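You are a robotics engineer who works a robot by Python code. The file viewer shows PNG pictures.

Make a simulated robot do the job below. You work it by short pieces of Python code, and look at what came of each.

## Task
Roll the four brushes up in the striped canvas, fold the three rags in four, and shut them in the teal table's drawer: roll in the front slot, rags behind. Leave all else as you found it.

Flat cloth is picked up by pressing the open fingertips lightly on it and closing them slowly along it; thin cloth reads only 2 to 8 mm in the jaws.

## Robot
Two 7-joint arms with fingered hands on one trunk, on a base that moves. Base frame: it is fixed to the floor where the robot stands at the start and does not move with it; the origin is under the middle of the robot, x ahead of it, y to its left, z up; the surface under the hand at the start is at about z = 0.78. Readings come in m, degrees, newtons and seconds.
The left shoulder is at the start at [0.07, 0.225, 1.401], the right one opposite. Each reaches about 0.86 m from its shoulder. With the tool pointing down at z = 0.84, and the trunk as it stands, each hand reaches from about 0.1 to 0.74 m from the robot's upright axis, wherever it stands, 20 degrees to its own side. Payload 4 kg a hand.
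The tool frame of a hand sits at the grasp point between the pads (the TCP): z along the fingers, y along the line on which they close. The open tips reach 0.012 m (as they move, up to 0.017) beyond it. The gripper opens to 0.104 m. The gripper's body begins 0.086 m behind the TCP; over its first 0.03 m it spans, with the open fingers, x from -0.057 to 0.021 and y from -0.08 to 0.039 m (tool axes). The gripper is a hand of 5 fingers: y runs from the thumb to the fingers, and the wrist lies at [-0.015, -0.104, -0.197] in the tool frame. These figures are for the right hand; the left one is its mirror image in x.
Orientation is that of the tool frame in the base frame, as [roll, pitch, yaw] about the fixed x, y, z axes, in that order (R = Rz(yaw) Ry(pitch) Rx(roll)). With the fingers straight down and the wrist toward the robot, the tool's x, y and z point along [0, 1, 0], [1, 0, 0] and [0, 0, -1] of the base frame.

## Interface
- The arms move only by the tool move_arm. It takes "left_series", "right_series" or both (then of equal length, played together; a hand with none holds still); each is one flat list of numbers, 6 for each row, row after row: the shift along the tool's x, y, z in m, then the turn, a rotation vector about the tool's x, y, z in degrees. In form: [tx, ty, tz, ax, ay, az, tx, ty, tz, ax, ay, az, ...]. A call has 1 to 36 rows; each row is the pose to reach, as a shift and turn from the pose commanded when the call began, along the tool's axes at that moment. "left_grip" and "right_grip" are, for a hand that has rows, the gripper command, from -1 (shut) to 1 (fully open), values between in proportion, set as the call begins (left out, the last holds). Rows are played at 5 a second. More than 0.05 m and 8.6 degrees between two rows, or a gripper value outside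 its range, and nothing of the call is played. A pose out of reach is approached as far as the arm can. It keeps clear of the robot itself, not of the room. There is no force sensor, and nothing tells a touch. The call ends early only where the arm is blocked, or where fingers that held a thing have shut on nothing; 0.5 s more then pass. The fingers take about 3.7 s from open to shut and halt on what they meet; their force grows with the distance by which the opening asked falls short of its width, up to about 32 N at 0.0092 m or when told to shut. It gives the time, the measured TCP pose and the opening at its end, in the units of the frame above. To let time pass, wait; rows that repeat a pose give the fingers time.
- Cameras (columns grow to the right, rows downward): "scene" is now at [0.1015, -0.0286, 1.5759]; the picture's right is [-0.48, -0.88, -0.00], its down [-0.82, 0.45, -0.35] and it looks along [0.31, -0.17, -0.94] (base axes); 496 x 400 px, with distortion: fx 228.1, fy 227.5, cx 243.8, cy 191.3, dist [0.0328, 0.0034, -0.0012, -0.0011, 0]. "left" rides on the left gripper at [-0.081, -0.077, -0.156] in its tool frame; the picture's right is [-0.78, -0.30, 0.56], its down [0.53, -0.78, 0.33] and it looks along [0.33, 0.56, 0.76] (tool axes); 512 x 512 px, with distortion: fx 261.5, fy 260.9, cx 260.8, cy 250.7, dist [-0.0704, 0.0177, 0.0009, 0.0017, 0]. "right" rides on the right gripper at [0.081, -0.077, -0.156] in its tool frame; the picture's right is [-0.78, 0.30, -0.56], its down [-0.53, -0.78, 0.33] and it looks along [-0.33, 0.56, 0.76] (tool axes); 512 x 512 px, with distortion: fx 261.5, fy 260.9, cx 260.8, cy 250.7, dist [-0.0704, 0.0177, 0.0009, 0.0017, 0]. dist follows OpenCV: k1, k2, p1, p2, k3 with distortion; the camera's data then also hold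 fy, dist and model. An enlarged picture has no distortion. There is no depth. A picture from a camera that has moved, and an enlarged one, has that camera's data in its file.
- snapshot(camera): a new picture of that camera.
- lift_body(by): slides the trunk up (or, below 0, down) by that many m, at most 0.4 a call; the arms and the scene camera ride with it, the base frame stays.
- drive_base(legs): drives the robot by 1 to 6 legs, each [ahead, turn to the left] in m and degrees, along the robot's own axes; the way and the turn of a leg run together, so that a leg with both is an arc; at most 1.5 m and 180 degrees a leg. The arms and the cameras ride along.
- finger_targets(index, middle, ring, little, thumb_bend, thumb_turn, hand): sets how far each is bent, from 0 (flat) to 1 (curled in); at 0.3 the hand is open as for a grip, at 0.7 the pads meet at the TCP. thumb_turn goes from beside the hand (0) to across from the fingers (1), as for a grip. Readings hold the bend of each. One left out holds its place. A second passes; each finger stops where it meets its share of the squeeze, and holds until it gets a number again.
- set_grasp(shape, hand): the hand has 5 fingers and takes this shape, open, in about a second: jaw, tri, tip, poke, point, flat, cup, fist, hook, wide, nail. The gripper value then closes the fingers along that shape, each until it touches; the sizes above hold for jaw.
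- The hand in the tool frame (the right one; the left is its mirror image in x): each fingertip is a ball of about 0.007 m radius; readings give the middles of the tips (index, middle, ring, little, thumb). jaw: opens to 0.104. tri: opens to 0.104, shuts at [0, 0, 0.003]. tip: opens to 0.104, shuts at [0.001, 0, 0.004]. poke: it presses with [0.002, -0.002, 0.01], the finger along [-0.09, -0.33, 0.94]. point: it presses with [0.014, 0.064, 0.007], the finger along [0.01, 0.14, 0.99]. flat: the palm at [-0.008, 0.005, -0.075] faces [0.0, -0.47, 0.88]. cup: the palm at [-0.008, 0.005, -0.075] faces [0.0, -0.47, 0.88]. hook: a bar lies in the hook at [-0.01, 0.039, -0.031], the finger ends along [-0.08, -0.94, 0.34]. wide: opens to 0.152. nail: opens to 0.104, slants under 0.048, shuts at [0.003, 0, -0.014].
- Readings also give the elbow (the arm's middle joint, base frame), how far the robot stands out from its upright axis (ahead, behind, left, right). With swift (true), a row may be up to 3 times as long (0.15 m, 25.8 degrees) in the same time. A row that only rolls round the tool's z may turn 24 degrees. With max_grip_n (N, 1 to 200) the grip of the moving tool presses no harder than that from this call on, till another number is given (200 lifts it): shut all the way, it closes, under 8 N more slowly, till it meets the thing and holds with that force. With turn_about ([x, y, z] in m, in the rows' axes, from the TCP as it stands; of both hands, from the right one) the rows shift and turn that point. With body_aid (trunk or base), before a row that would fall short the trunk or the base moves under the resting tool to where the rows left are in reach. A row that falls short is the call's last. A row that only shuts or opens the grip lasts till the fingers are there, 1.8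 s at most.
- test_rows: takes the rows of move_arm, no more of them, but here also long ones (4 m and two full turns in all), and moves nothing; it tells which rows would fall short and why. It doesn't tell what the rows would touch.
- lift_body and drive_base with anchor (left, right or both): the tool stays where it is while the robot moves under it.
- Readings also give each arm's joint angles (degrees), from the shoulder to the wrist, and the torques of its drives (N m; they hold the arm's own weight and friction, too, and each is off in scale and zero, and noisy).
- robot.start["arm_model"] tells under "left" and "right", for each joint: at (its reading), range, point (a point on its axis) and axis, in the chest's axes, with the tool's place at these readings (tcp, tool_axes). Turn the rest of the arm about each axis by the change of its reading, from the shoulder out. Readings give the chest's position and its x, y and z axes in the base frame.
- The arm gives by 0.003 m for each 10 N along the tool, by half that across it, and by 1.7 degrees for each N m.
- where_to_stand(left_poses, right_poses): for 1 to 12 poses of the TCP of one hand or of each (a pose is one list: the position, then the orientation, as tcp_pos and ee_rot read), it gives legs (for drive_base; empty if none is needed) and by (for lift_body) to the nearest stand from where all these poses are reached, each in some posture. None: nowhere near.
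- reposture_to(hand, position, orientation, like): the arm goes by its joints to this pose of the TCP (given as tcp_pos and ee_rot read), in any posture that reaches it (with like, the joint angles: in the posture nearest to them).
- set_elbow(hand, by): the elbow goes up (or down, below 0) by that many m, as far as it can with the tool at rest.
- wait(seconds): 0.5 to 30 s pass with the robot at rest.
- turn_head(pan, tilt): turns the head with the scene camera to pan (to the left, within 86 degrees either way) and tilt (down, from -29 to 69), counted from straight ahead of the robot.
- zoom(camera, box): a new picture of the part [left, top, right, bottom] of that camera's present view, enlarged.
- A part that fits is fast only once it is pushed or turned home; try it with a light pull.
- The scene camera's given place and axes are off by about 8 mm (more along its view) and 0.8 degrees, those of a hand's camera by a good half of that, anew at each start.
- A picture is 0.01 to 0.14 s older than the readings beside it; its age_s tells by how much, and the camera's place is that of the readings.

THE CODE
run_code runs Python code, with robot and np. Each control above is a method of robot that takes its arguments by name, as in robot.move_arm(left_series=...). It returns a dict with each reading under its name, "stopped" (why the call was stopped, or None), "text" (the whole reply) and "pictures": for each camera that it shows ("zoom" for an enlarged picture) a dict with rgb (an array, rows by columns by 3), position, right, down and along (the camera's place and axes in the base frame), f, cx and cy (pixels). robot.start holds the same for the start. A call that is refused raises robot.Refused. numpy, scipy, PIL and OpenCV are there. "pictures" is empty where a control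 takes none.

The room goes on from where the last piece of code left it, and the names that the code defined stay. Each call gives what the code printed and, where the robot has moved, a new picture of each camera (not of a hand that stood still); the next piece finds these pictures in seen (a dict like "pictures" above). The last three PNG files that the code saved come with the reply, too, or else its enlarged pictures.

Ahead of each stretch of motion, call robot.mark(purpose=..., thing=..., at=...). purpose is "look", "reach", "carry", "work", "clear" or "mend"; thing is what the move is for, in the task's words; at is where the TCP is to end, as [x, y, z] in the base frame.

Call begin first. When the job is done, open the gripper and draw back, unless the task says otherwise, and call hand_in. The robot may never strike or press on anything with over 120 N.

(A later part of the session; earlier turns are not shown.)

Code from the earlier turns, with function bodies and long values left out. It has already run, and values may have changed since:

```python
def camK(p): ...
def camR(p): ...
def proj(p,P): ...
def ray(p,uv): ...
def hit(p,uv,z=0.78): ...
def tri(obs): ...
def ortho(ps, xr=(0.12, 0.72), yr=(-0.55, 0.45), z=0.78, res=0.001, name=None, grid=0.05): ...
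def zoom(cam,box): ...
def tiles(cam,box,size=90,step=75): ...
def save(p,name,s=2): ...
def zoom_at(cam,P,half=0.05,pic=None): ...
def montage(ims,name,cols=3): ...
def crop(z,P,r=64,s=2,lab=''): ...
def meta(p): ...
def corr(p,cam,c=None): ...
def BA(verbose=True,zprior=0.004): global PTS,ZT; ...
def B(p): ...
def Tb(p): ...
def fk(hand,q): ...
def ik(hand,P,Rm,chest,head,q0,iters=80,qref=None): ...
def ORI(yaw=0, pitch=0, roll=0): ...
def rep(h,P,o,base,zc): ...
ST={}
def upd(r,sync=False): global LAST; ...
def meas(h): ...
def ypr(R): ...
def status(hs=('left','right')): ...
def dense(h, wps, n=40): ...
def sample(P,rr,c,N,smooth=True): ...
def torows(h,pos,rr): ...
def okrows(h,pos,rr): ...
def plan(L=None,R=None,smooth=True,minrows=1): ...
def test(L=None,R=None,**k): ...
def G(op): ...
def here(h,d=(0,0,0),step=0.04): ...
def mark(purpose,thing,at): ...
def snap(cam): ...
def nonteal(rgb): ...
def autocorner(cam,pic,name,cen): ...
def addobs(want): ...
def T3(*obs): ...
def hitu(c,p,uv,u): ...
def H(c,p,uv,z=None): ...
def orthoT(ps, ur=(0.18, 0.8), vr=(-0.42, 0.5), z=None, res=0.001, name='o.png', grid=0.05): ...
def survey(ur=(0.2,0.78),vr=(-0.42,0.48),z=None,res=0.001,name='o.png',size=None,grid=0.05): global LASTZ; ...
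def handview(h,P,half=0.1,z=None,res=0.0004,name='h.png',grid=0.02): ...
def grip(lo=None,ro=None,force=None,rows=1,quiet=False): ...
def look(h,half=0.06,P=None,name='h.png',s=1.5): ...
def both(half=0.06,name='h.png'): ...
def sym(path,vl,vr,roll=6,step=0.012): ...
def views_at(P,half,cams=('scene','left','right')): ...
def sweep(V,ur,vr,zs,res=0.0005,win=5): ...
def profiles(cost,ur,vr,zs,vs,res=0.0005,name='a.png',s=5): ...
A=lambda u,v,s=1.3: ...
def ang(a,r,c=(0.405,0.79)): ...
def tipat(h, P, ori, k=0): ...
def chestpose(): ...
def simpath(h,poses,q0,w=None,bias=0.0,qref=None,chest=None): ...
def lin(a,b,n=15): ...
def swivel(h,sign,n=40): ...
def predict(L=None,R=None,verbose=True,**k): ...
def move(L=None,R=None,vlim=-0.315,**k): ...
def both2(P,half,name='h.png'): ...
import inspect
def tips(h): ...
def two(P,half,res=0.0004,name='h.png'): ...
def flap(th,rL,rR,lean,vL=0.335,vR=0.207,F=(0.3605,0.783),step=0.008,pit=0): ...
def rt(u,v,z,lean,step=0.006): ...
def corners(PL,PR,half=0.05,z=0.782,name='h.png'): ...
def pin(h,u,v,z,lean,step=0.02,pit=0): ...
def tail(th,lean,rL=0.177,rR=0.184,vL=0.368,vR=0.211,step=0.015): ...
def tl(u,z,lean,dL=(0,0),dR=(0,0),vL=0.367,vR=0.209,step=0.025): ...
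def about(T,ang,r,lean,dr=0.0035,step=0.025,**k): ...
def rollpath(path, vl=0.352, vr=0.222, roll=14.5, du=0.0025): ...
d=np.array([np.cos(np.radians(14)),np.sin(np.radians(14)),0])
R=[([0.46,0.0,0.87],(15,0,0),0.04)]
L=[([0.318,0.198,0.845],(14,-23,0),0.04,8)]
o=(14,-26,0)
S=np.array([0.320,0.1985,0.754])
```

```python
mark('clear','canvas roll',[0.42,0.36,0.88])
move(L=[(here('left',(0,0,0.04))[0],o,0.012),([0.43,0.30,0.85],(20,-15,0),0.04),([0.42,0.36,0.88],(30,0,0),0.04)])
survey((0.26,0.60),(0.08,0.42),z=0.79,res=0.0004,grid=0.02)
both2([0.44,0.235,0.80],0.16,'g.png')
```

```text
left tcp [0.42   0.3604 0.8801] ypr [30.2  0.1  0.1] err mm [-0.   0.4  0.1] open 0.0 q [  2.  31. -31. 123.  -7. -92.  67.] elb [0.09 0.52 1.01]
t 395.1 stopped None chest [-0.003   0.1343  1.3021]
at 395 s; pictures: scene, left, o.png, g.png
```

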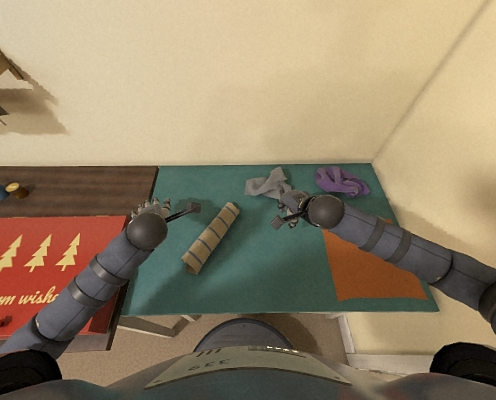

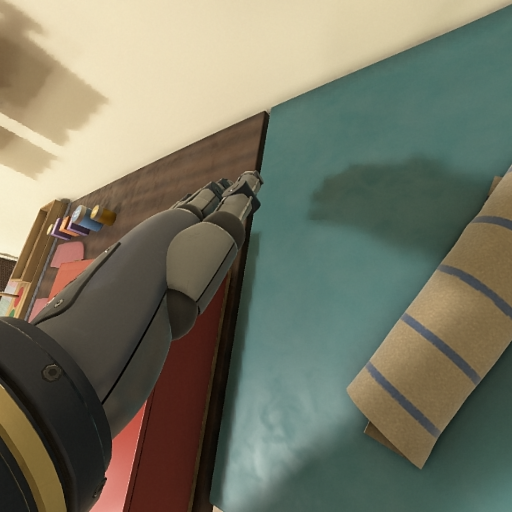

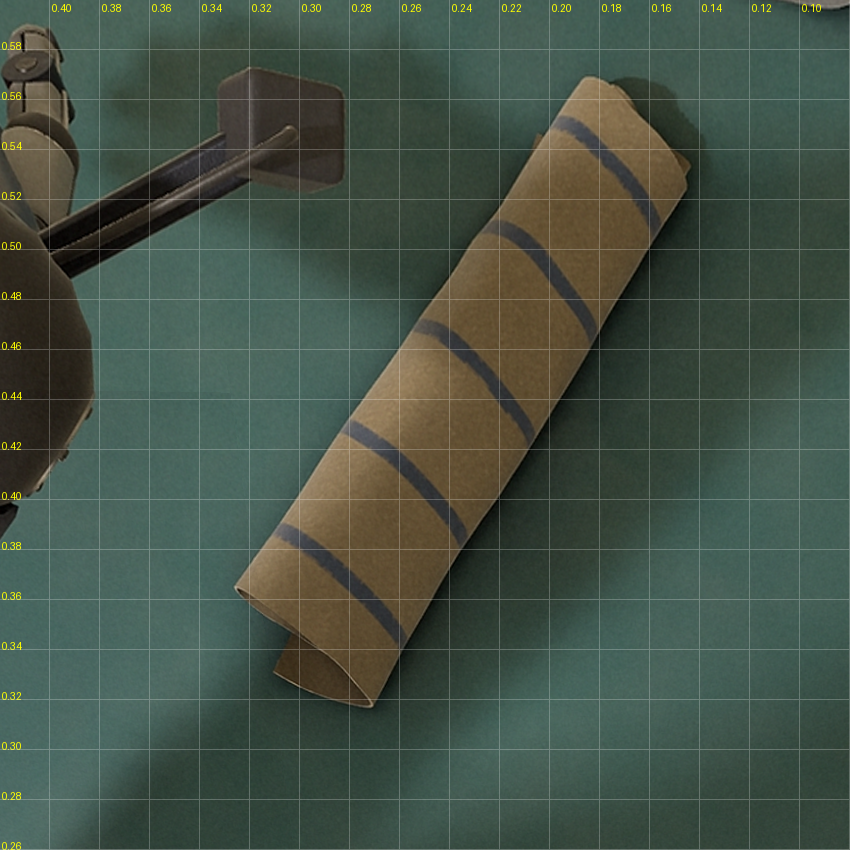

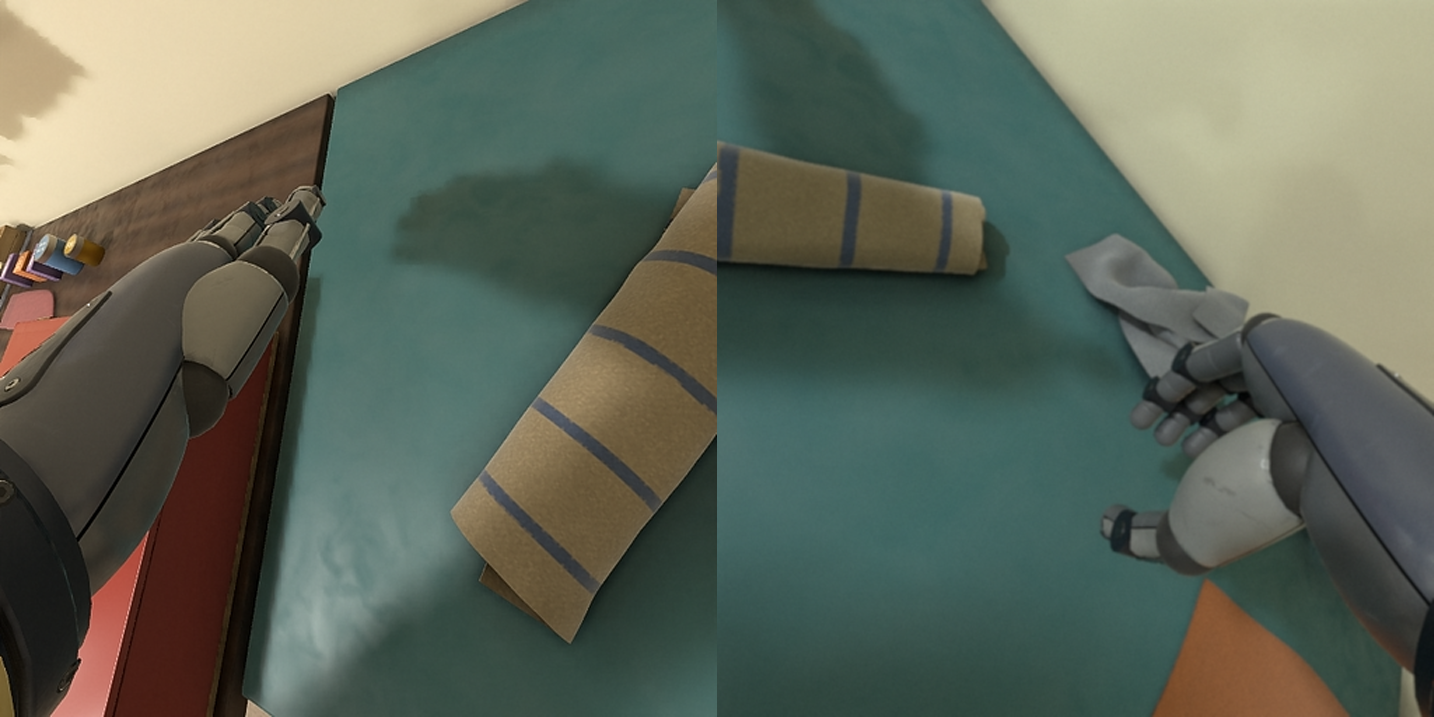

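```python
mark('reach','canvas roll',[0.4535,0.222,0.801])
upd(robot.set_grasp(shape='jaw',hand='left'))
o=(57,-12,0)
L=[([0.445,0.24,0.865],(52,-10,0),0.04),([0.4535,0.222,0.838],o,0.015)]
predict(L)
move(L,lo=0.074,minrows=7)
print(tips('left').round(4))
both2([0.45,0.225,0.80],0.12,'g.png')
```

```text
left end q [  13.   -1.  -47.   89.  -41. -107.   93.] elbow end [0.15 0.34 0.98] v range [0.337 0.496] zmin 0.981 wrist v min 0.11 wrist zmin 1.009
left tcp [0.4537 0.2222 0.8381] ypr [ 57.2 -12.    0.1] err mm [0.2 0.2 0.1] open 0.0772 q [  13.   -1.  -47.   89.  -41. -107.   93.] elb [0.15 0.34 0.98]
t 397.8 stopped None chest [-0.0029  0.1341  1.302 ]
[[0.4816 0.256  0.8428]
 [0.4682 0.2658 0.8431]
 [0.4547 0.2737 0.8473]
 [0.4405 0.2816 0.8614]
 [0.4295 0.1856 0.8251]]
at 398 s; pictures: scene, left, g.png
```

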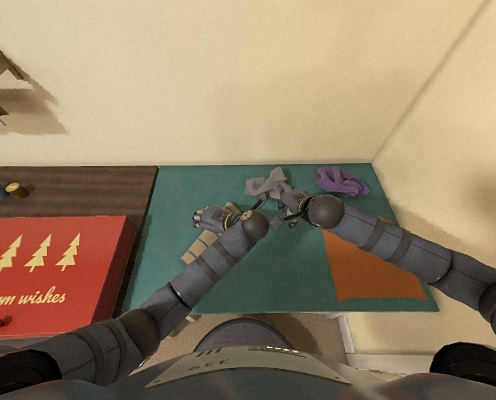

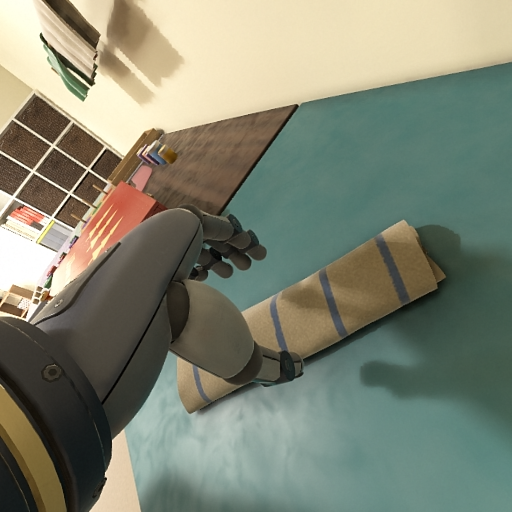

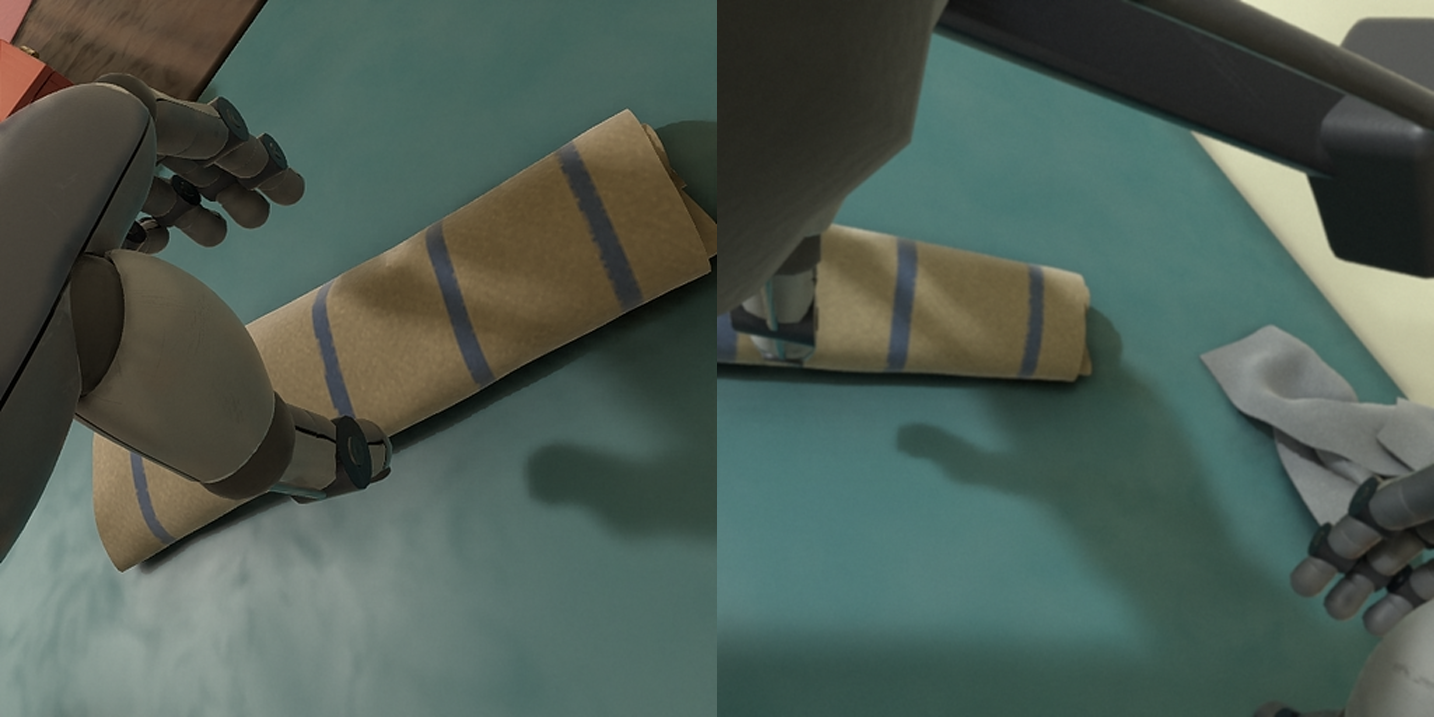

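```python
for p,y in(([0.48,-0.02,0.87],35),([0.50,-0.04,0.87],30),([0.50,-0.06,0.87],15)):
    predict(R=[(p,(y,0,0),0.04)])
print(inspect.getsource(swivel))
for s in(1,-1):
    try: print(swivel('right',s))
    except Exception as e: print(e)
```

```text
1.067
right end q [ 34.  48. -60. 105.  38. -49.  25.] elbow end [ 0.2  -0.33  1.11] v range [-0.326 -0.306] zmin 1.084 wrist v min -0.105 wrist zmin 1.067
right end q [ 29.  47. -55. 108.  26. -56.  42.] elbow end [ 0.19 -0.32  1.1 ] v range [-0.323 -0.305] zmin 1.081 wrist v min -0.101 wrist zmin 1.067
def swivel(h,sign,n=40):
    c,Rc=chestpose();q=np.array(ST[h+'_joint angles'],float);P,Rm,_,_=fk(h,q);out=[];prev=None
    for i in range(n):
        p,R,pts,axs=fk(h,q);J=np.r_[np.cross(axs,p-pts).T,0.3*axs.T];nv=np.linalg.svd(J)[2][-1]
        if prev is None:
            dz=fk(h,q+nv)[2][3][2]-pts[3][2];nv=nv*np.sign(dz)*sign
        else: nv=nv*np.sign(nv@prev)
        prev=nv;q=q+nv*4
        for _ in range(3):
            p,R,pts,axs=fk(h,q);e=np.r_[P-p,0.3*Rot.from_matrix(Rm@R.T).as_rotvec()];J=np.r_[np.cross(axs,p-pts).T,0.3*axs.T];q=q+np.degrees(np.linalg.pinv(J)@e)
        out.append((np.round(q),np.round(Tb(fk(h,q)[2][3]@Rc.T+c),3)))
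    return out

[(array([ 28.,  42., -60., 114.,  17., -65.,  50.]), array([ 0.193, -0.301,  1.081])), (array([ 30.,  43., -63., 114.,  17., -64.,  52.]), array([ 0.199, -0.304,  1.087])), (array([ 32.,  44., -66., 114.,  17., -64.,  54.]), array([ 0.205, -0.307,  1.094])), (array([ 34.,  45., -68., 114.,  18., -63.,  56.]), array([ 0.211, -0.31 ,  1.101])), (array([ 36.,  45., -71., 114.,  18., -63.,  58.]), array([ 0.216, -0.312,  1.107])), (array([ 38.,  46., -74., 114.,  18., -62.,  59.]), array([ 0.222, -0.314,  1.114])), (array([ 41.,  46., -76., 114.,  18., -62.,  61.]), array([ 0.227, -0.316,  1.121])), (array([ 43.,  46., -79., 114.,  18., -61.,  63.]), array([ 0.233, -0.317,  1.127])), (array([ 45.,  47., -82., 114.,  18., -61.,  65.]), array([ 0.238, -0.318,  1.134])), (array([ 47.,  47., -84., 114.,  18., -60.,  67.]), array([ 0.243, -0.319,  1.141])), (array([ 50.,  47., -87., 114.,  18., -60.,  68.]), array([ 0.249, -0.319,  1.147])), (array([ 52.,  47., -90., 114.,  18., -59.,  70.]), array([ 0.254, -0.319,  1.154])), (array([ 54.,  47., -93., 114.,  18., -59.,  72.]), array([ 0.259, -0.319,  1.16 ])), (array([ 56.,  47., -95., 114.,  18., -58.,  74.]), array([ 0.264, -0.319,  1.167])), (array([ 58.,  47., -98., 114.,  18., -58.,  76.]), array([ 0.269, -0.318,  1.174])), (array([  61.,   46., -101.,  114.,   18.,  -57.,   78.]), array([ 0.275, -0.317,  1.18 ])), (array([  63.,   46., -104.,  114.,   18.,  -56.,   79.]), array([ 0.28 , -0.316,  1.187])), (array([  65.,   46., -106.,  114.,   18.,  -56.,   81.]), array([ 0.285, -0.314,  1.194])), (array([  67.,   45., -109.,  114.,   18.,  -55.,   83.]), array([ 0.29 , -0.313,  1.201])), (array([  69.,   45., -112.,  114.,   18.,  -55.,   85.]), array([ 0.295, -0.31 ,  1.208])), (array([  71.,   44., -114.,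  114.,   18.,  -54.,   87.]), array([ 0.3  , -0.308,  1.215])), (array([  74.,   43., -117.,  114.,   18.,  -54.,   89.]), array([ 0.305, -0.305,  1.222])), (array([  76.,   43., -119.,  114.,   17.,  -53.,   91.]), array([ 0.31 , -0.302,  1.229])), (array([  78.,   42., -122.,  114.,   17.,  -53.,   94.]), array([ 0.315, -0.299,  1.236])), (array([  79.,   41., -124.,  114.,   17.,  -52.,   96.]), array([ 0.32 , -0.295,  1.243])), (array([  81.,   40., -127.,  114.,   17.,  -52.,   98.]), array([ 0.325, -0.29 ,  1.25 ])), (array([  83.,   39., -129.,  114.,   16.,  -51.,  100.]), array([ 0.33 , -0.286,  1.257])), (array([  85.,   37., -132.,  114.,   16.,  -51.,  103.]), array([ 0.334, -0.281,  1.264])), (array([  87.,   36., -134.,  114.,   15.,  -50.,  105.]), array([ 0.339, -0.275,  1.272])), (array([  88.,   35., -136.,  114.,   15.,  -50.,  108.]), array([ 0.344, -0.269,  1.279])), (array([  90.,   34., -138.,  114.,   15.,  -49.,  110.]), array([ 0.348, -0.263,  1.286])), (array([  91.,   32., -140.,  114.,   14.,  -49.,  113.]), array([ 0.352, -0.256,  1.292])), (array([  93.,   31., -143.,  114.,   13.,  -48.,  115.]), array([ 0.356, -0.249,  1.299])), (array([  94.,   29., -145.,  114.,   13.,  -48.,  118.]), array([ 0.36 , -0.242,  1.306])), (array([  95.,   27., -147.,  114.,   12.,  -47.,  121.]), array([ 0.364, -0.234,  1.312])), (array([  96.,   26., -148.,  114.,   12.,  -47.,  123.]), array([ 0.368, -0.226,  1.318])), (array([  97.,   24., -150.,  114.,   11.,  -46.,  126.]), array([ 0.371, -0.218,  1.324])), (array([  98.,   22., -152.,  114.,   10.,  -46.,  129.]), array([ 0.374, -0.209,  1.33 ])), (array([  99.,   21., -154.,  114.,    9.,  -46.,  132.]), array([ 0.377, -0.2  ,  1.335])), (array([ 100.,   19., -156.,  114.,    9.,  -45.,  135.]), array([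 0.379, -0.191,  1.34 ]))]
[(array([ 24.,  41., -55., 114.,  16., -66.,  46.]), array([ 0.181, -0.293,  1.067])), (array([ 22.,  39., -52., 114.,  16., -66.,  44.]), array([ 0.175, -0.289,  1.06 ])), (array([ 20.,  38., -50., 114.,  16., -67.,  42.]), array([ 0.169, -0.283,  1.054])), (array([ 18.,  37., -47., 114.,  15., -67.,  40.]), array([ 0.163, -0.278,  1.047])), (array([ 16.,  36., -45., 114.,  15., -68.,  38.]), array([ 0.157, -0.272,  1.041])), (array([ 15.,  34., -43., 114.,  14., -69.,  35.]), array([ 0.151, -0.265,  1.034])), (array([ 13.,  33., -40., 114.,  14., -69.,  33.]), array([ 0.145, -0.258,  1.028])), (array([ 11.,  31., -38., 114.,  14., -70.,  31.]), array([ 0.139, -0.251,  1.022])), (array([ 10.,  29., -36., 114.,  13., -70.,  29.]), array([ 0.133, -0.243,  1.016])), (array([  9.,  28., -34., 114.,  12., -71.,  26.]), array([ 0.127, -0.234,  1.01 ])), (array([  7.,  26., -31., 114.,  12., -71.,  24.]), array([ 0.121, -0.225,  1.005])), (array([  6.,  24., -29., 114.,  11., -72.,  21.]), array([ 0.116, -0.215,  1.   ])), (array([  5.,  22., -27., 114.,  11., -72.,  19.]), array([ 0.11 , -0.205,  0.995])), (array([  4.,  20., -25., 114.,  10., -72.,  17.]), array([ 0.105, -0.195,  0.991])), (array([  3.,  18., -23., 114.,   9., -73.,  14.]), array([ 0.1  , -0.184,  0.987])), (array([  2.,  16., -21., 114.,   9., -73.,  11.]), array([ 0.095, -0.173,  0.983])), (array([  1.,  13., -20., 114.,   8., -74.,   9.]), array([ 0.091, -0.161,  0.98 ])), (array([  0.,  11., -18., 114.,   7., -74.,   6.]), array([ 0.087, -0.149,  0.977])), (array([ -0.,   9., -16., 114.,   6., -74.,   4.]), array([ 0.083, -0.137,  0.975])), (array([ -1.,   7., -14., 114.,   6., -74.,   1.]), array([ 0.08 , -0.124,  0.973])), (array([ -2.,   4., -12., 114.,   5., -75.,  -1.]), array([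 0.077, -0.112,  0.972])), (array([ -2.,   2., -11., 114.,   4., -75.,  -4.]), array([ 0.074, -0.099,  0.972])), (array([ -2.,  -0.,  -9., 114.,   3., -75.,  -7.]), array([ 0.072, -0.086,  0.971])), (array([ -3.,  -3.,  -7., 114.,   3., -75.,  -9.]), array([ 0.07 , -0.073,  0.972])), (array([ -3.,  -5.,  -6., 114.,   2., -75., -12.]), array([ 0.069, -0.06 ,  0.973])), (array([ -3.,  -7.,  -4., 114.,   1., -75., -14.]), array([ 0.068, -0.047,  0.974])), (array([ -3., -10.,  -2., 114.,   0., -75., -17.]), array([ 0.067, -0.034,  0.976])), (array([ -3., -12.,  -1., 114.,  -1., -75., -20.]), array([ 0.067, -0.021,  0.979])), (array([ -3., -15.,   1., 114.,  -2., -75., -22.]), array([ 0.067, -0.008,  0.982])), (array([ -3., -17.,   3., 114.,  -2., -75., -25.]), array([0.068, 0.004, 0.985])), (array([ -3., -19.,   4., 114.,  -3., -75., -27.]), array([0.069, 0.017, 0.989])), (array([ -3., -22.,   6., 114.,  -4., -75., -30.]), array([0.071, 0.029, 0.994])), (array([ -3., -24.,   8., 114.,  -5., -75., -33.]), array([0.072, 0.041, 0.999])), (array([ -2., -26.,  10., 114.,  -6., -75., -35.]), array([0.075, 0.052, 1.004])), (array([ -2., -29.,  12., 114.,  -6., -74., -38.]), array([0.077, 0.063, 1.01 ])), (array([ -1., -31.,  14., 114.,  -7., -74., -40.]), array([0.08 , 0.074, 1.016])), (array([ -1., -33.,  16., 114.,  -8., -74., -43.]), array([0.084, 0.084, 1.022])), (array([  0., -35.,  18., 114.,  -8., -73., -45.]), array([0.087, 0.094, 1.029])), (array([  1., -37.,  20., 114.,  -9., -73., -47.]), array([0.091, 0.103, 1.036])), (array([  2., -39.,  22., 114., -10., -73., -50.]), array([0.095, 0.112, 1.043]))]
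at 398 s; pictures: none, as the robot has not moved
```

```python
mark('clear','canvas roll',[0.43,-0.08,0.87])
upd(robot.set_elbow(hand='right',by=-0.08),True)
o=(57,-12,0)
R=[([0.43,-0.08,0.87],(5,0,0),0.02)]
L=[([0.4535,0.222,0.802],o,0.008)]
predict(L,R)
mark('reach','canvas roll',[0.4535,0.222,0.801])
move(L,R)
print(tips('left').round(4))
move(L=[([0.4535,0.222,0.7992],o,0.001)],lo=0,force=9,minrows=8)
grip(lo=0)
print(tips('left').round(4))
both2([0.45,0.225,0.80],0.12,'g.png')
```

```text
left end q [  12.   -2.  -47.   83.  -41. -102.   98.] elbow end [0.15 0.34 0.98] v range [0.335 0.337] zmin 0.982 wrist v min 0.11 wrist zmin 0.973
right end q [ -5.  30. -19. 121.  11. -70.  26.] elbow end [ 0.06 -0.25  1.01] v range [-0.25  -0.214] zmin 0.998 wrist v min -0.104 wrist zmin 1.067
left tcp [0.4539 0.2213 0.8018] ypr [ 57.2 -11.9   0. ] err mm [ 0.4 -0.7 -0.2] open 0.0775 q [  12.   -2.  -46.   82.  -41. -102.   98.] elb [0.15 0.33 0.98]
right tcp [ 0.4307 -0.0802  0.8696] ypr [ 4.7 -0.2  0.2] err mm [ 0.7 -0.2 -0.4] open 0.0397 q [ -5.  30. -18. 121.  11. -70.  26.] elb [ 0.06 -0.25  1.01]
t 400.7 stopped None chest [-0.003   0.1344  1.3018]
[[0.4817 0.2551 0.8065]
 [0.4684 0.2649 0.8067]
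 [0.4548 0.2728 0.8109]
 [0.4407 0.2807 0.8249]
 [0.4305 0.1853 0.7889]]
left tcp [0.4543 0.2206 0.8044] ypr [ 57.1 -12.6  -0.2] err mm [ 0.8 -1.4  5.2] open 0.0329 q [  12.   -2.  -47.   82.  -42. -102.   98.] elb [0.15 0.33 0.98]
t 404.5 stopped None chest [-0.0045  0.134   1.3018]
left open 0.0329 err [ 0.8 -1.4  5.2] tips [[-6.2, 22.6, 4.2], [10.4, 21.3, 2.3], [28.0, 16.7, 1.1], [42.2, 17.3, -12.2], [0.6, -29.3, 2.2]] t 404.8
[[0.472  0.2365 0.8053]
 [0.4571 0.2441 0.8068]
 [0.4398 0.2497 0.8069]
 [0.4266 0.2555 0.82  ]
 [0.4386 0.1973 0.7958]]
at 405 s; pictures: scene, right, left, g.png
```

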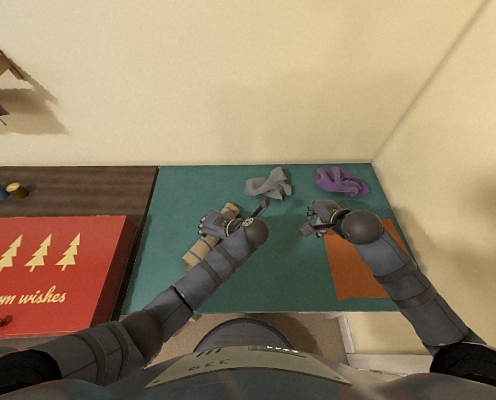

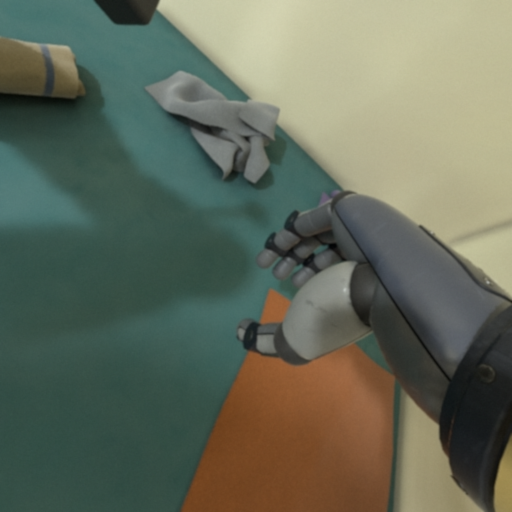

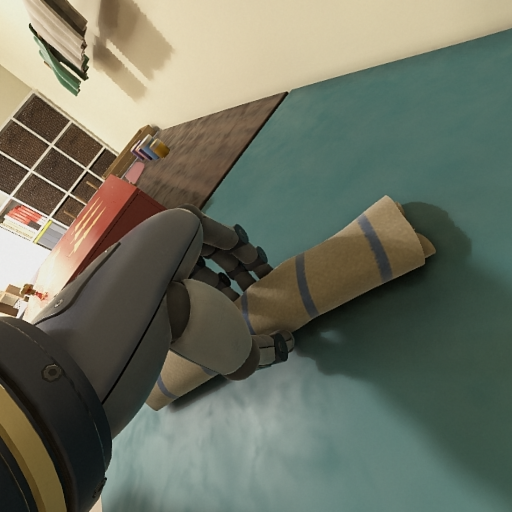

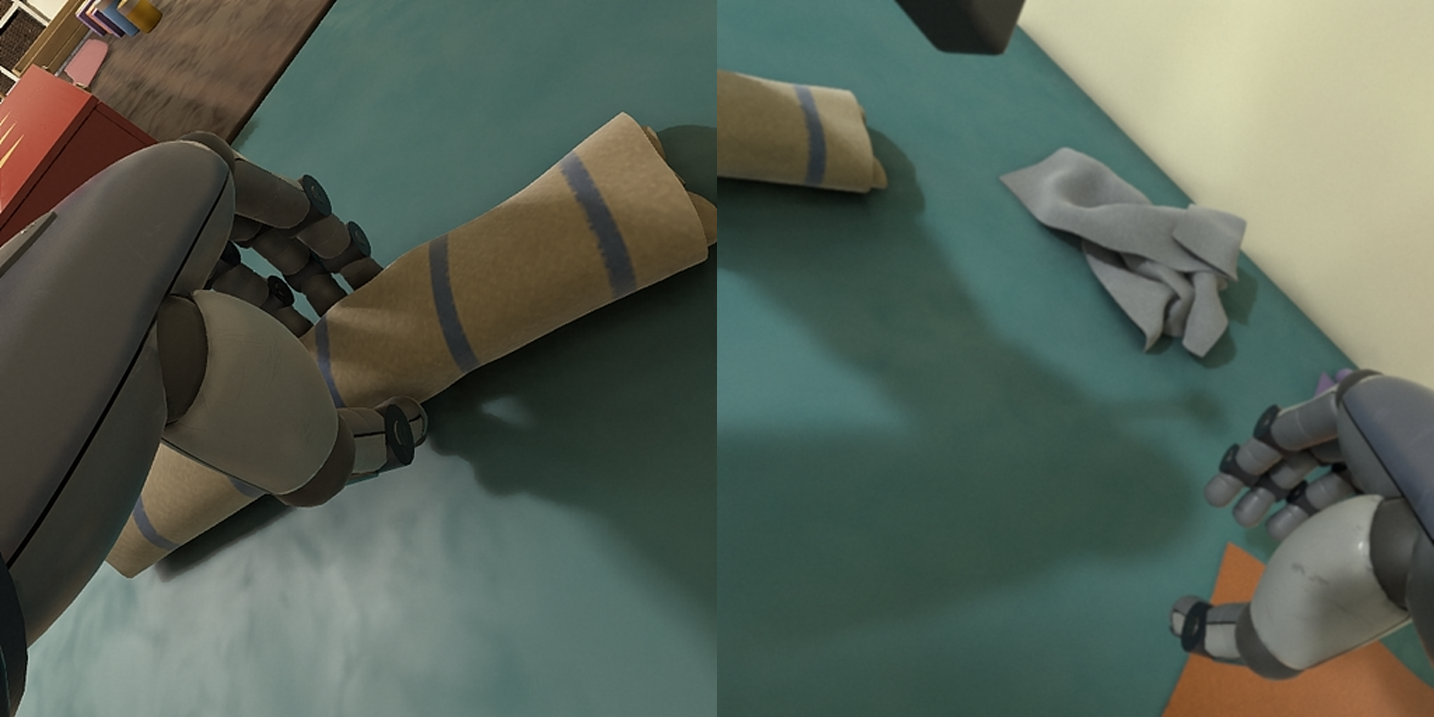

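```python
mark('carry','canvas roll',[0.44,0.32,0.805])
move(L=[([0.4535,0.222,0.822],o,0.005)])
print(tips('left').round(4))
both2([0.45,0.225,0.81],0.14,'g.png')
```

```text
left tcp [0.4539 0.2215 0.8219] ypr [ 57.1 -12.2  -0. ] err mm [ 0.4 -0.5 -0.1] open 0.0232 q [  12.   -1.  -47.   86.  -41. -105.   96.] elb [0.15 0.34 0.98]
t 406.5 stopped None chest [-0.003   0.1344  1.3013]
[[0.4673 0.2336 0.8219]
 [0.4529 0.2406 0.8219]
 [0.4381 0.2467 0.8254]
 [0.4237 0.2537 0.8374]
 [0.4435 0.2057 0.8156]]
at 408 s; pictures: scene, left, g.png
```

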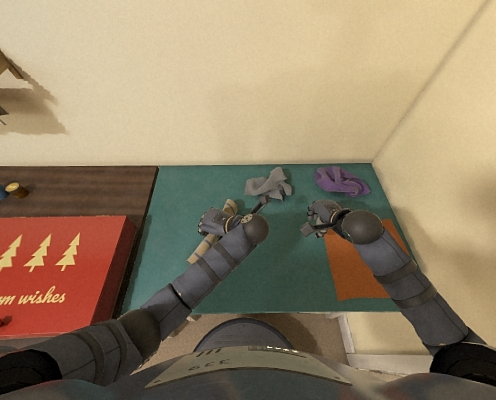

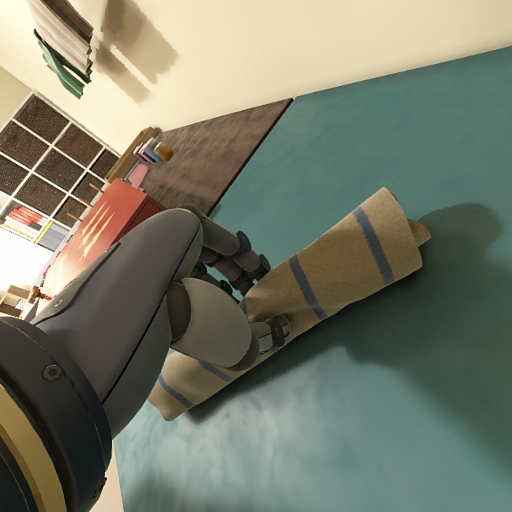

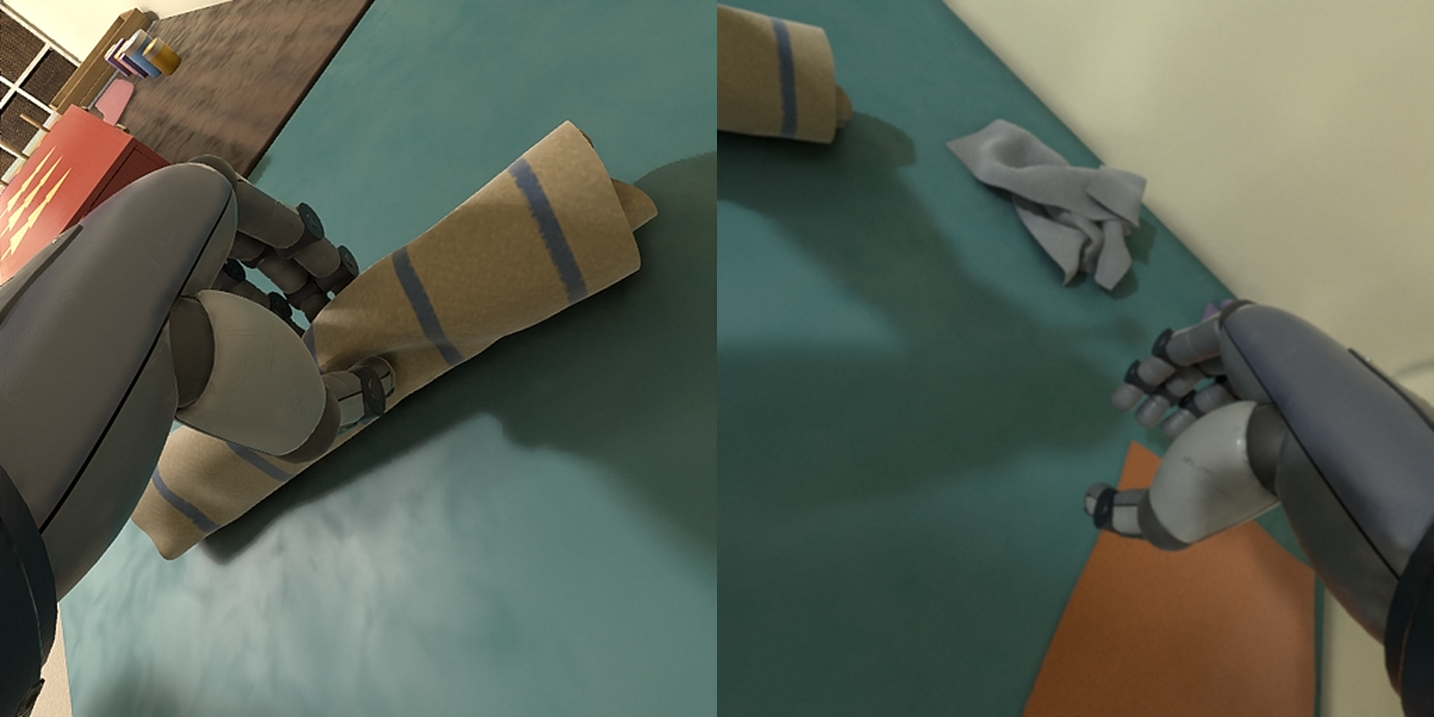

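```python
L=[([0.458,0.23,0.855],(52,-10,0),0.01),([0.495,0.312,0.865],(0,5,0),0.02,6)]
predict(L)
move(L)
z=zoom_at('scene',B([0.49,0.31,0.84]),0.17,corr(snap('scene'),'scene'));save(z,'h.png',1.5)
look('left',0.13,name='g.png')
```

```text
left end q [ 17.  31. -37. 107.  15. -76.  42.] elbow end [0.17 0.52 1.03] v range [0.34 0.52] zmin 0.982 wrist v min 0.112 wrist zmin 0.999
left tcp [0.4953 0.3112 0.8649] ypr [-0.1  4.6  0.1] err mm [ 0.3 -0.8 -0.1] open 0.0139 q [ 17.  31. -37. 107.  14. -76.  42.] elb [0.17 0.52 1.03]
t 411.1 stopped None chest [-0.003   0.1343  1.3018]
at 411 s; pictures: scene, left, h.png, g.png
```

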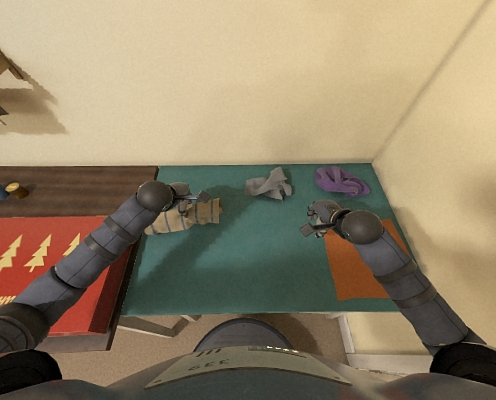

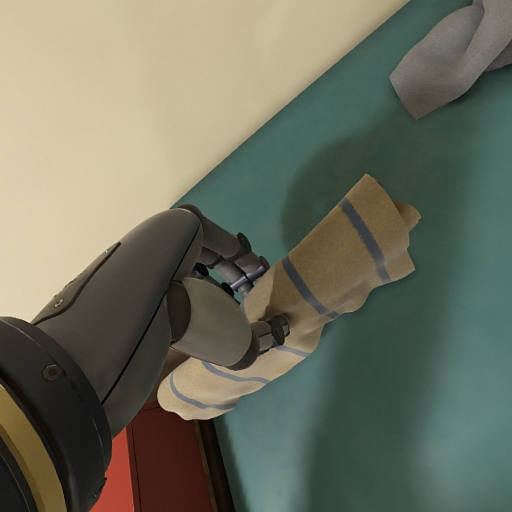

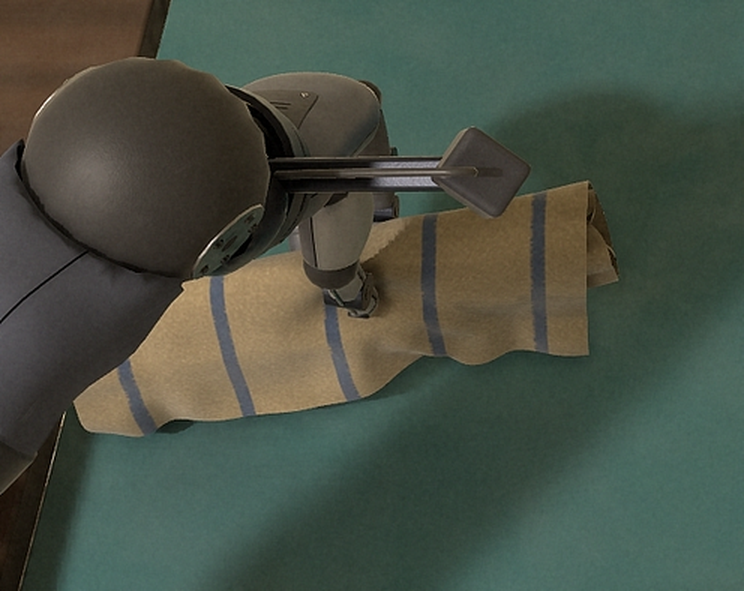

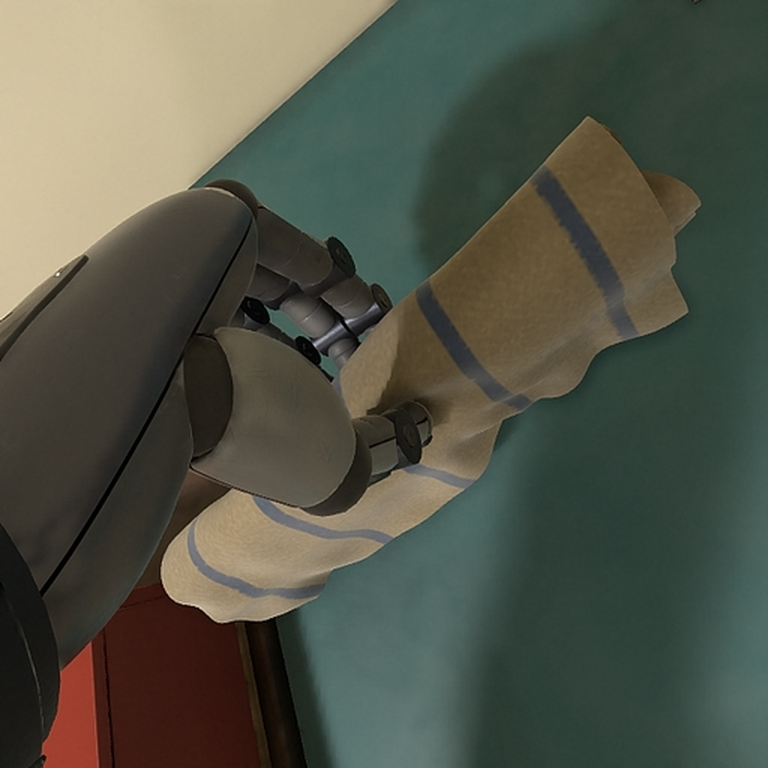

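```python
L=[([0.47,0.312,0.85],(-6,8,0),0.01),([0.425,0.312,0.832],(-9,15,0),0.01),([0.44,0.312,0.818],(-9,28,0),0.007),([0.455,0.312,0.805],(-9,38,0),0.007)]
move(L)
print(tips('left').round(4))
z=zoom_at('scene',B([0.44,0.31,0.80]),0.17,corr(snap('scene'),'scene'));save(z,'h.png',1.5)
look('left',0.13,name='g.png')
```

```text
left tcp [0.455  0.3112 0.8065] ypr [-8.9 38.3  0.3] err mm [-0.  -0.8  1.5] open 0.0139 q [ 30.  24. -43.  81.  37. -91.  24.] elb [0.23 0.48 1.04]
t 414.7 stopped None chest [-0.0035  0.134   1.302 ]
[[0.4612 0.3039 0.7947]
 [0.4618 0.3214 0.797 ]
 [0.4641 0.3385 0.8006]
 [0.474  0.3512 0.8117]
 [0.4385 0.313  0.8162]]
at 415 s; pictures: scene, left, h.png, g.png
```

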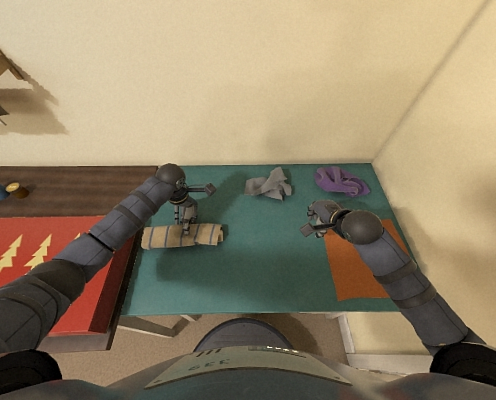

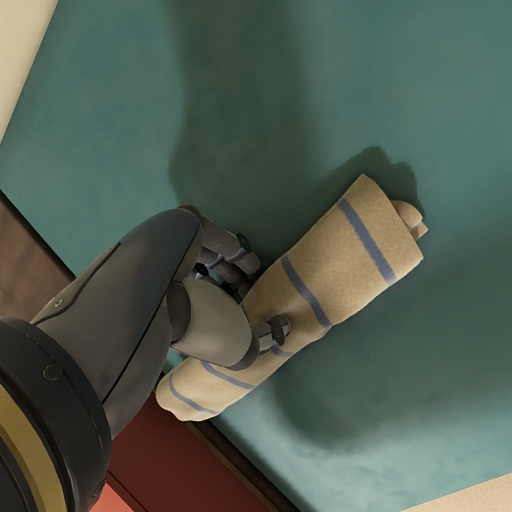

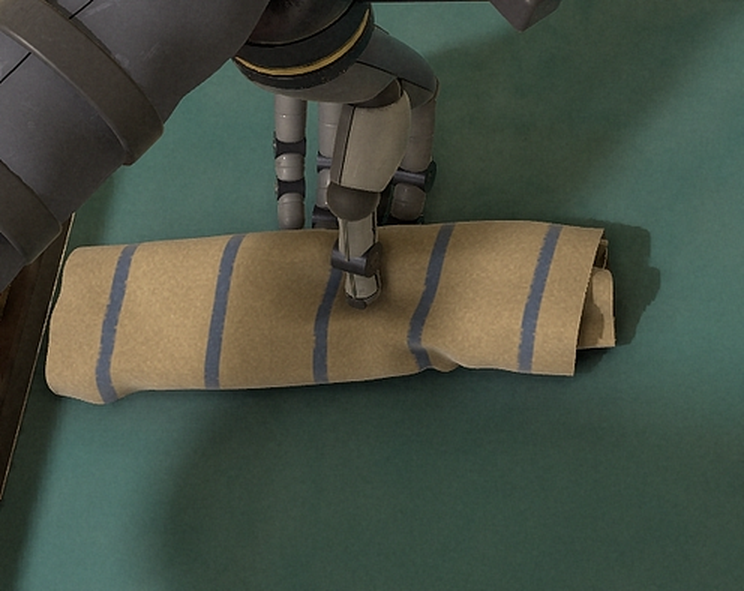

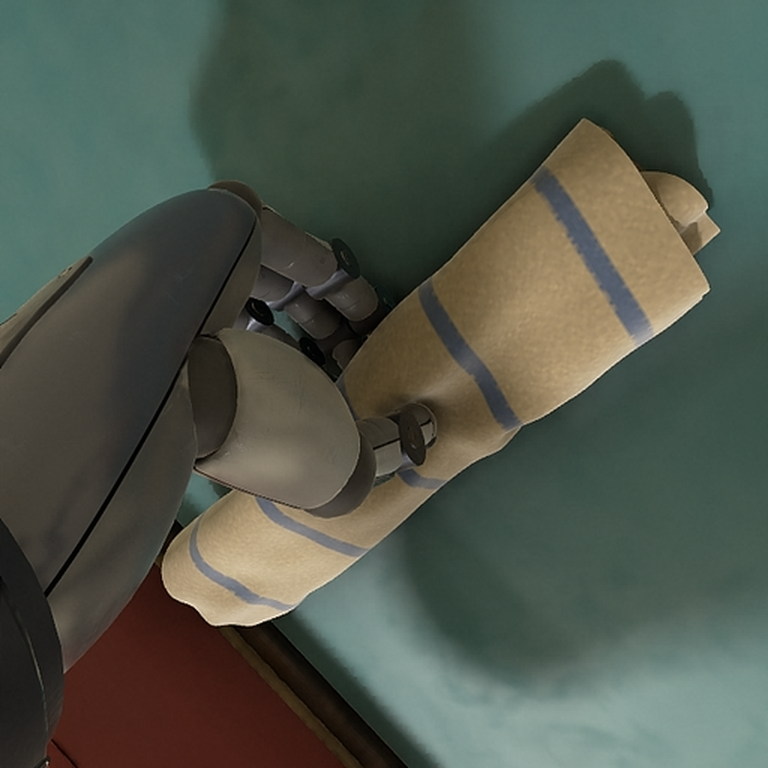

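```python
mark('clear','canvas roll',[0.42,0.12,0.87])
move(L=[([0.466,0.312,0.811],(-9,34,0),0.002)],lo=0.05,minrows=6,quiet=True)
move(L=[([0.478,0.312,0.82],(-9,25,0),0.008),([0.475,0.30,0.855],(-5,12,0),0.02),([0.44,0.19,0.87],(0,0,0),0.04)],lo=0.06)
survey((0.30,0.56),(0.14,0.50),z=0.795,res=0.0004,grid=0.02)
```

```text
left tcp [0.4403 0.1892 0.8696] ypr [ 0.2 -0.2  0.1] err mm [ 0.3 -0.8 -0.4] open 0.0592 q [ 14.  19. -50. 112.  -6. -84.  53.] elb [0.16 0.45 1.  ]
t 419.2 stopped None chest [-0.0031  0.1345  1.3025]
at 419 s; pictures: scene, left, o.png
```

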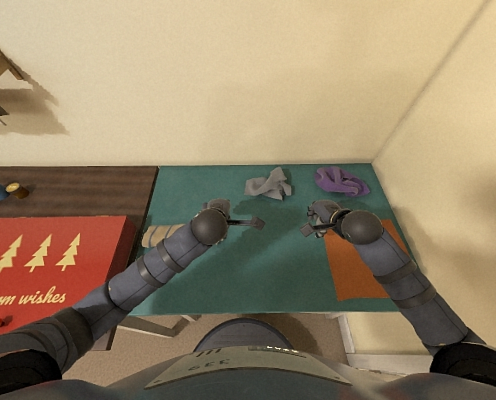

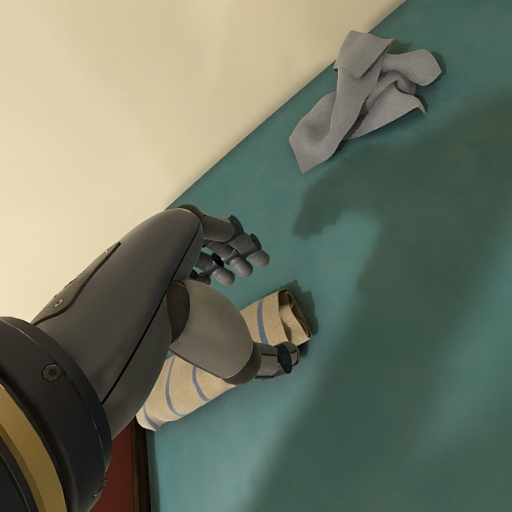

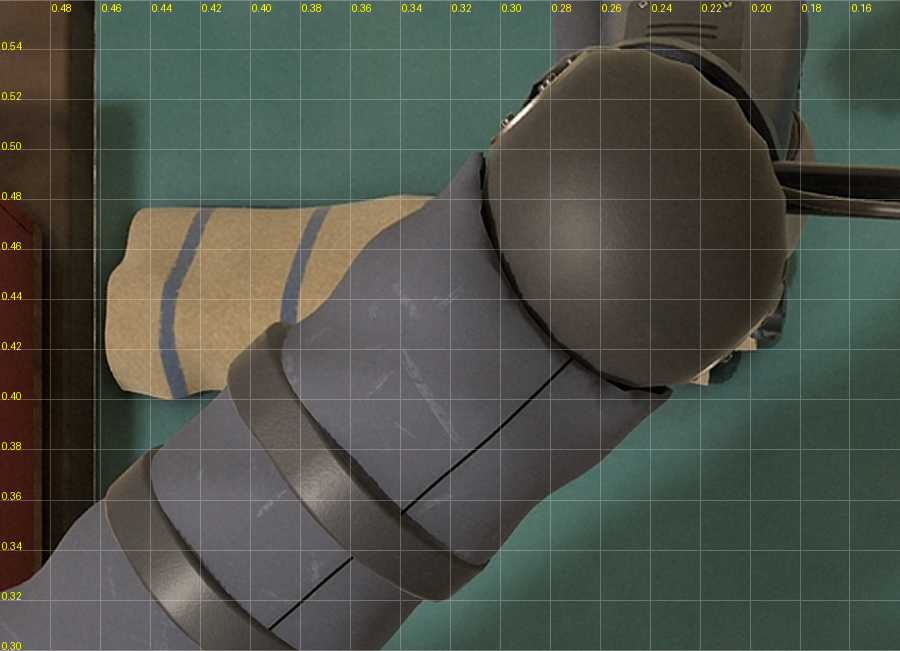

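```python
look('left',0.045,P=[0.445,0.21,0.80],name='g.png',s=1.8)
survey((0.53,0.76),(-0.40,0.18),z=0.79,res=0.0005,grid=0.02)
```

```text
at 419 s; pictures: g.png, o.png
```

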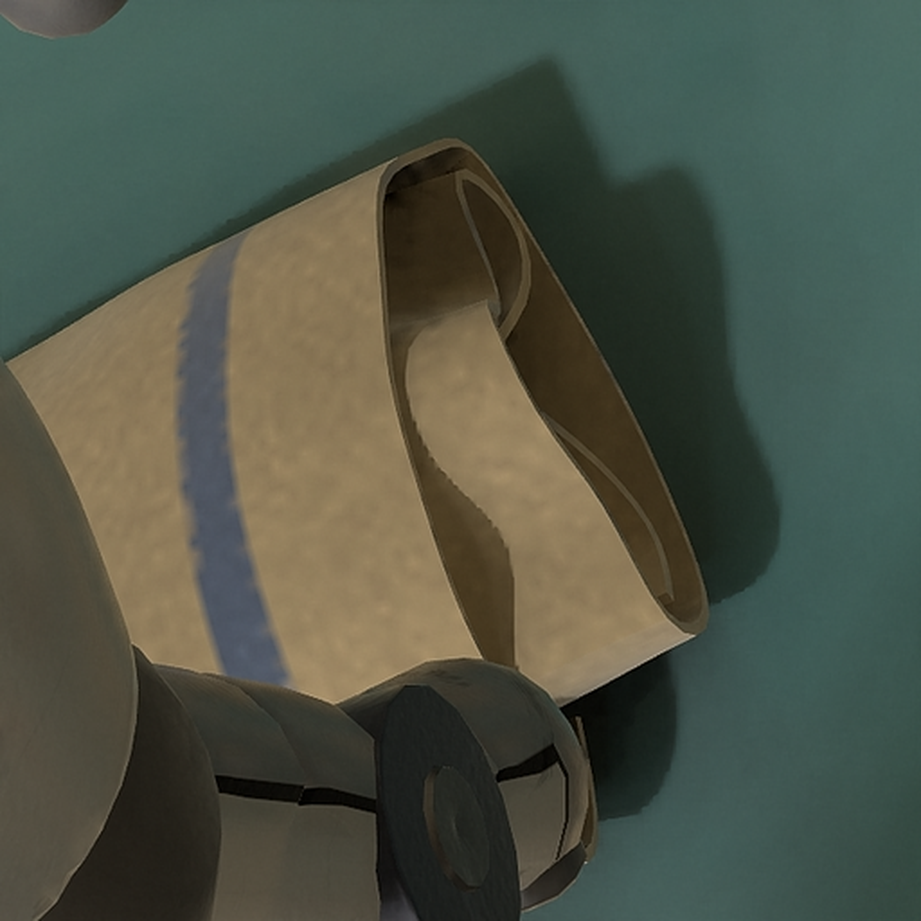

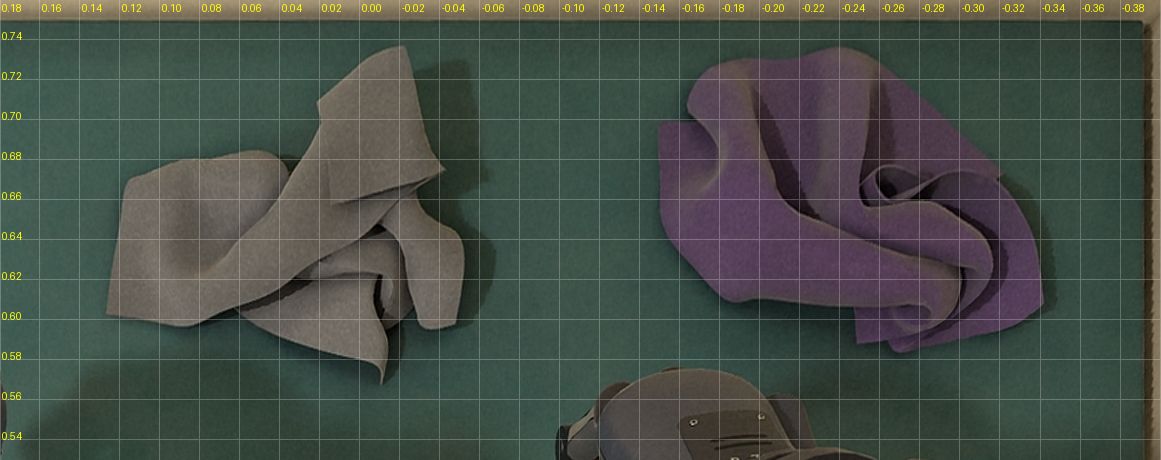

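```python
mark('reach','orange rag',[0.3675,-0.147,0.7925])
oR=(0,0,3)
R=[([0.385,-0.135,0.84],oR,0.02),([0.3675,-0.147,0.805],oR,0.01)]
L=[([0.41,0.27,0.875],(0,0,-3),0.02),([0.38,0.32,0.875],(0,0,-6),0.02)]
predict(L,R)
move(L,R,ro=0.104,minrows=9)
print(tips('right').round(4))
handview('right',[0.3675,-0.18,0.782],0.15,res=0.0004,name='h.png')
survey((0.36,0.54),(0.16,0.50),z=0.795,res=0.0004,grid=0.02)
```

```text
left end q [ -3.  46. -36. 129.   7. -67.  58.] elbow end [0.07 0.59 1.07] v range [0.46 0.59] zmin 1.0 wrist v min 0.215 wrist zmin 1.068
right end q [-24.  35.  -9. 117.  13. -50.  29.] elbow end [-0.03 -0.28  1.05] v range [-0.281 -0.255] zmin 1.016 wrist v min -0.172 wrist zmin 1.001
left tcp [0.3801 0.3188 0.8748] ypr [ 0.  -0.3 -6.1] err mm [ 0.1 -1.2 -0.2] open 0.0592 q [ -3.  46. -36. 129.   6. -67.  58.] elb [0.07 0.59 1.06]
right tcp [ 0.3672 -0.1465  0.8041] ypr [-0.1 -0.3  3.1] err mm [-0.3  0.5 -0.9] open 0.098 q [-24.  35.  -9. 117.  13. -50.  28.] elb [-0.03 -0.28  1.04]
t 421.6 stopped None chest [-0.0032  0.1345  1.3017]
[[ 0.4265 -0.141   0.8016]
 [ 0.4258 -0.1581  0.8   ]
 [ 0.4263 -0.1743  0.8032]
 [ 0.4241 -0.1908  0.8205]
 [ 0.3086 -0.1462  0.8012]]
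at 425 s; pictures: scene, right, left, h.png, o.png
```

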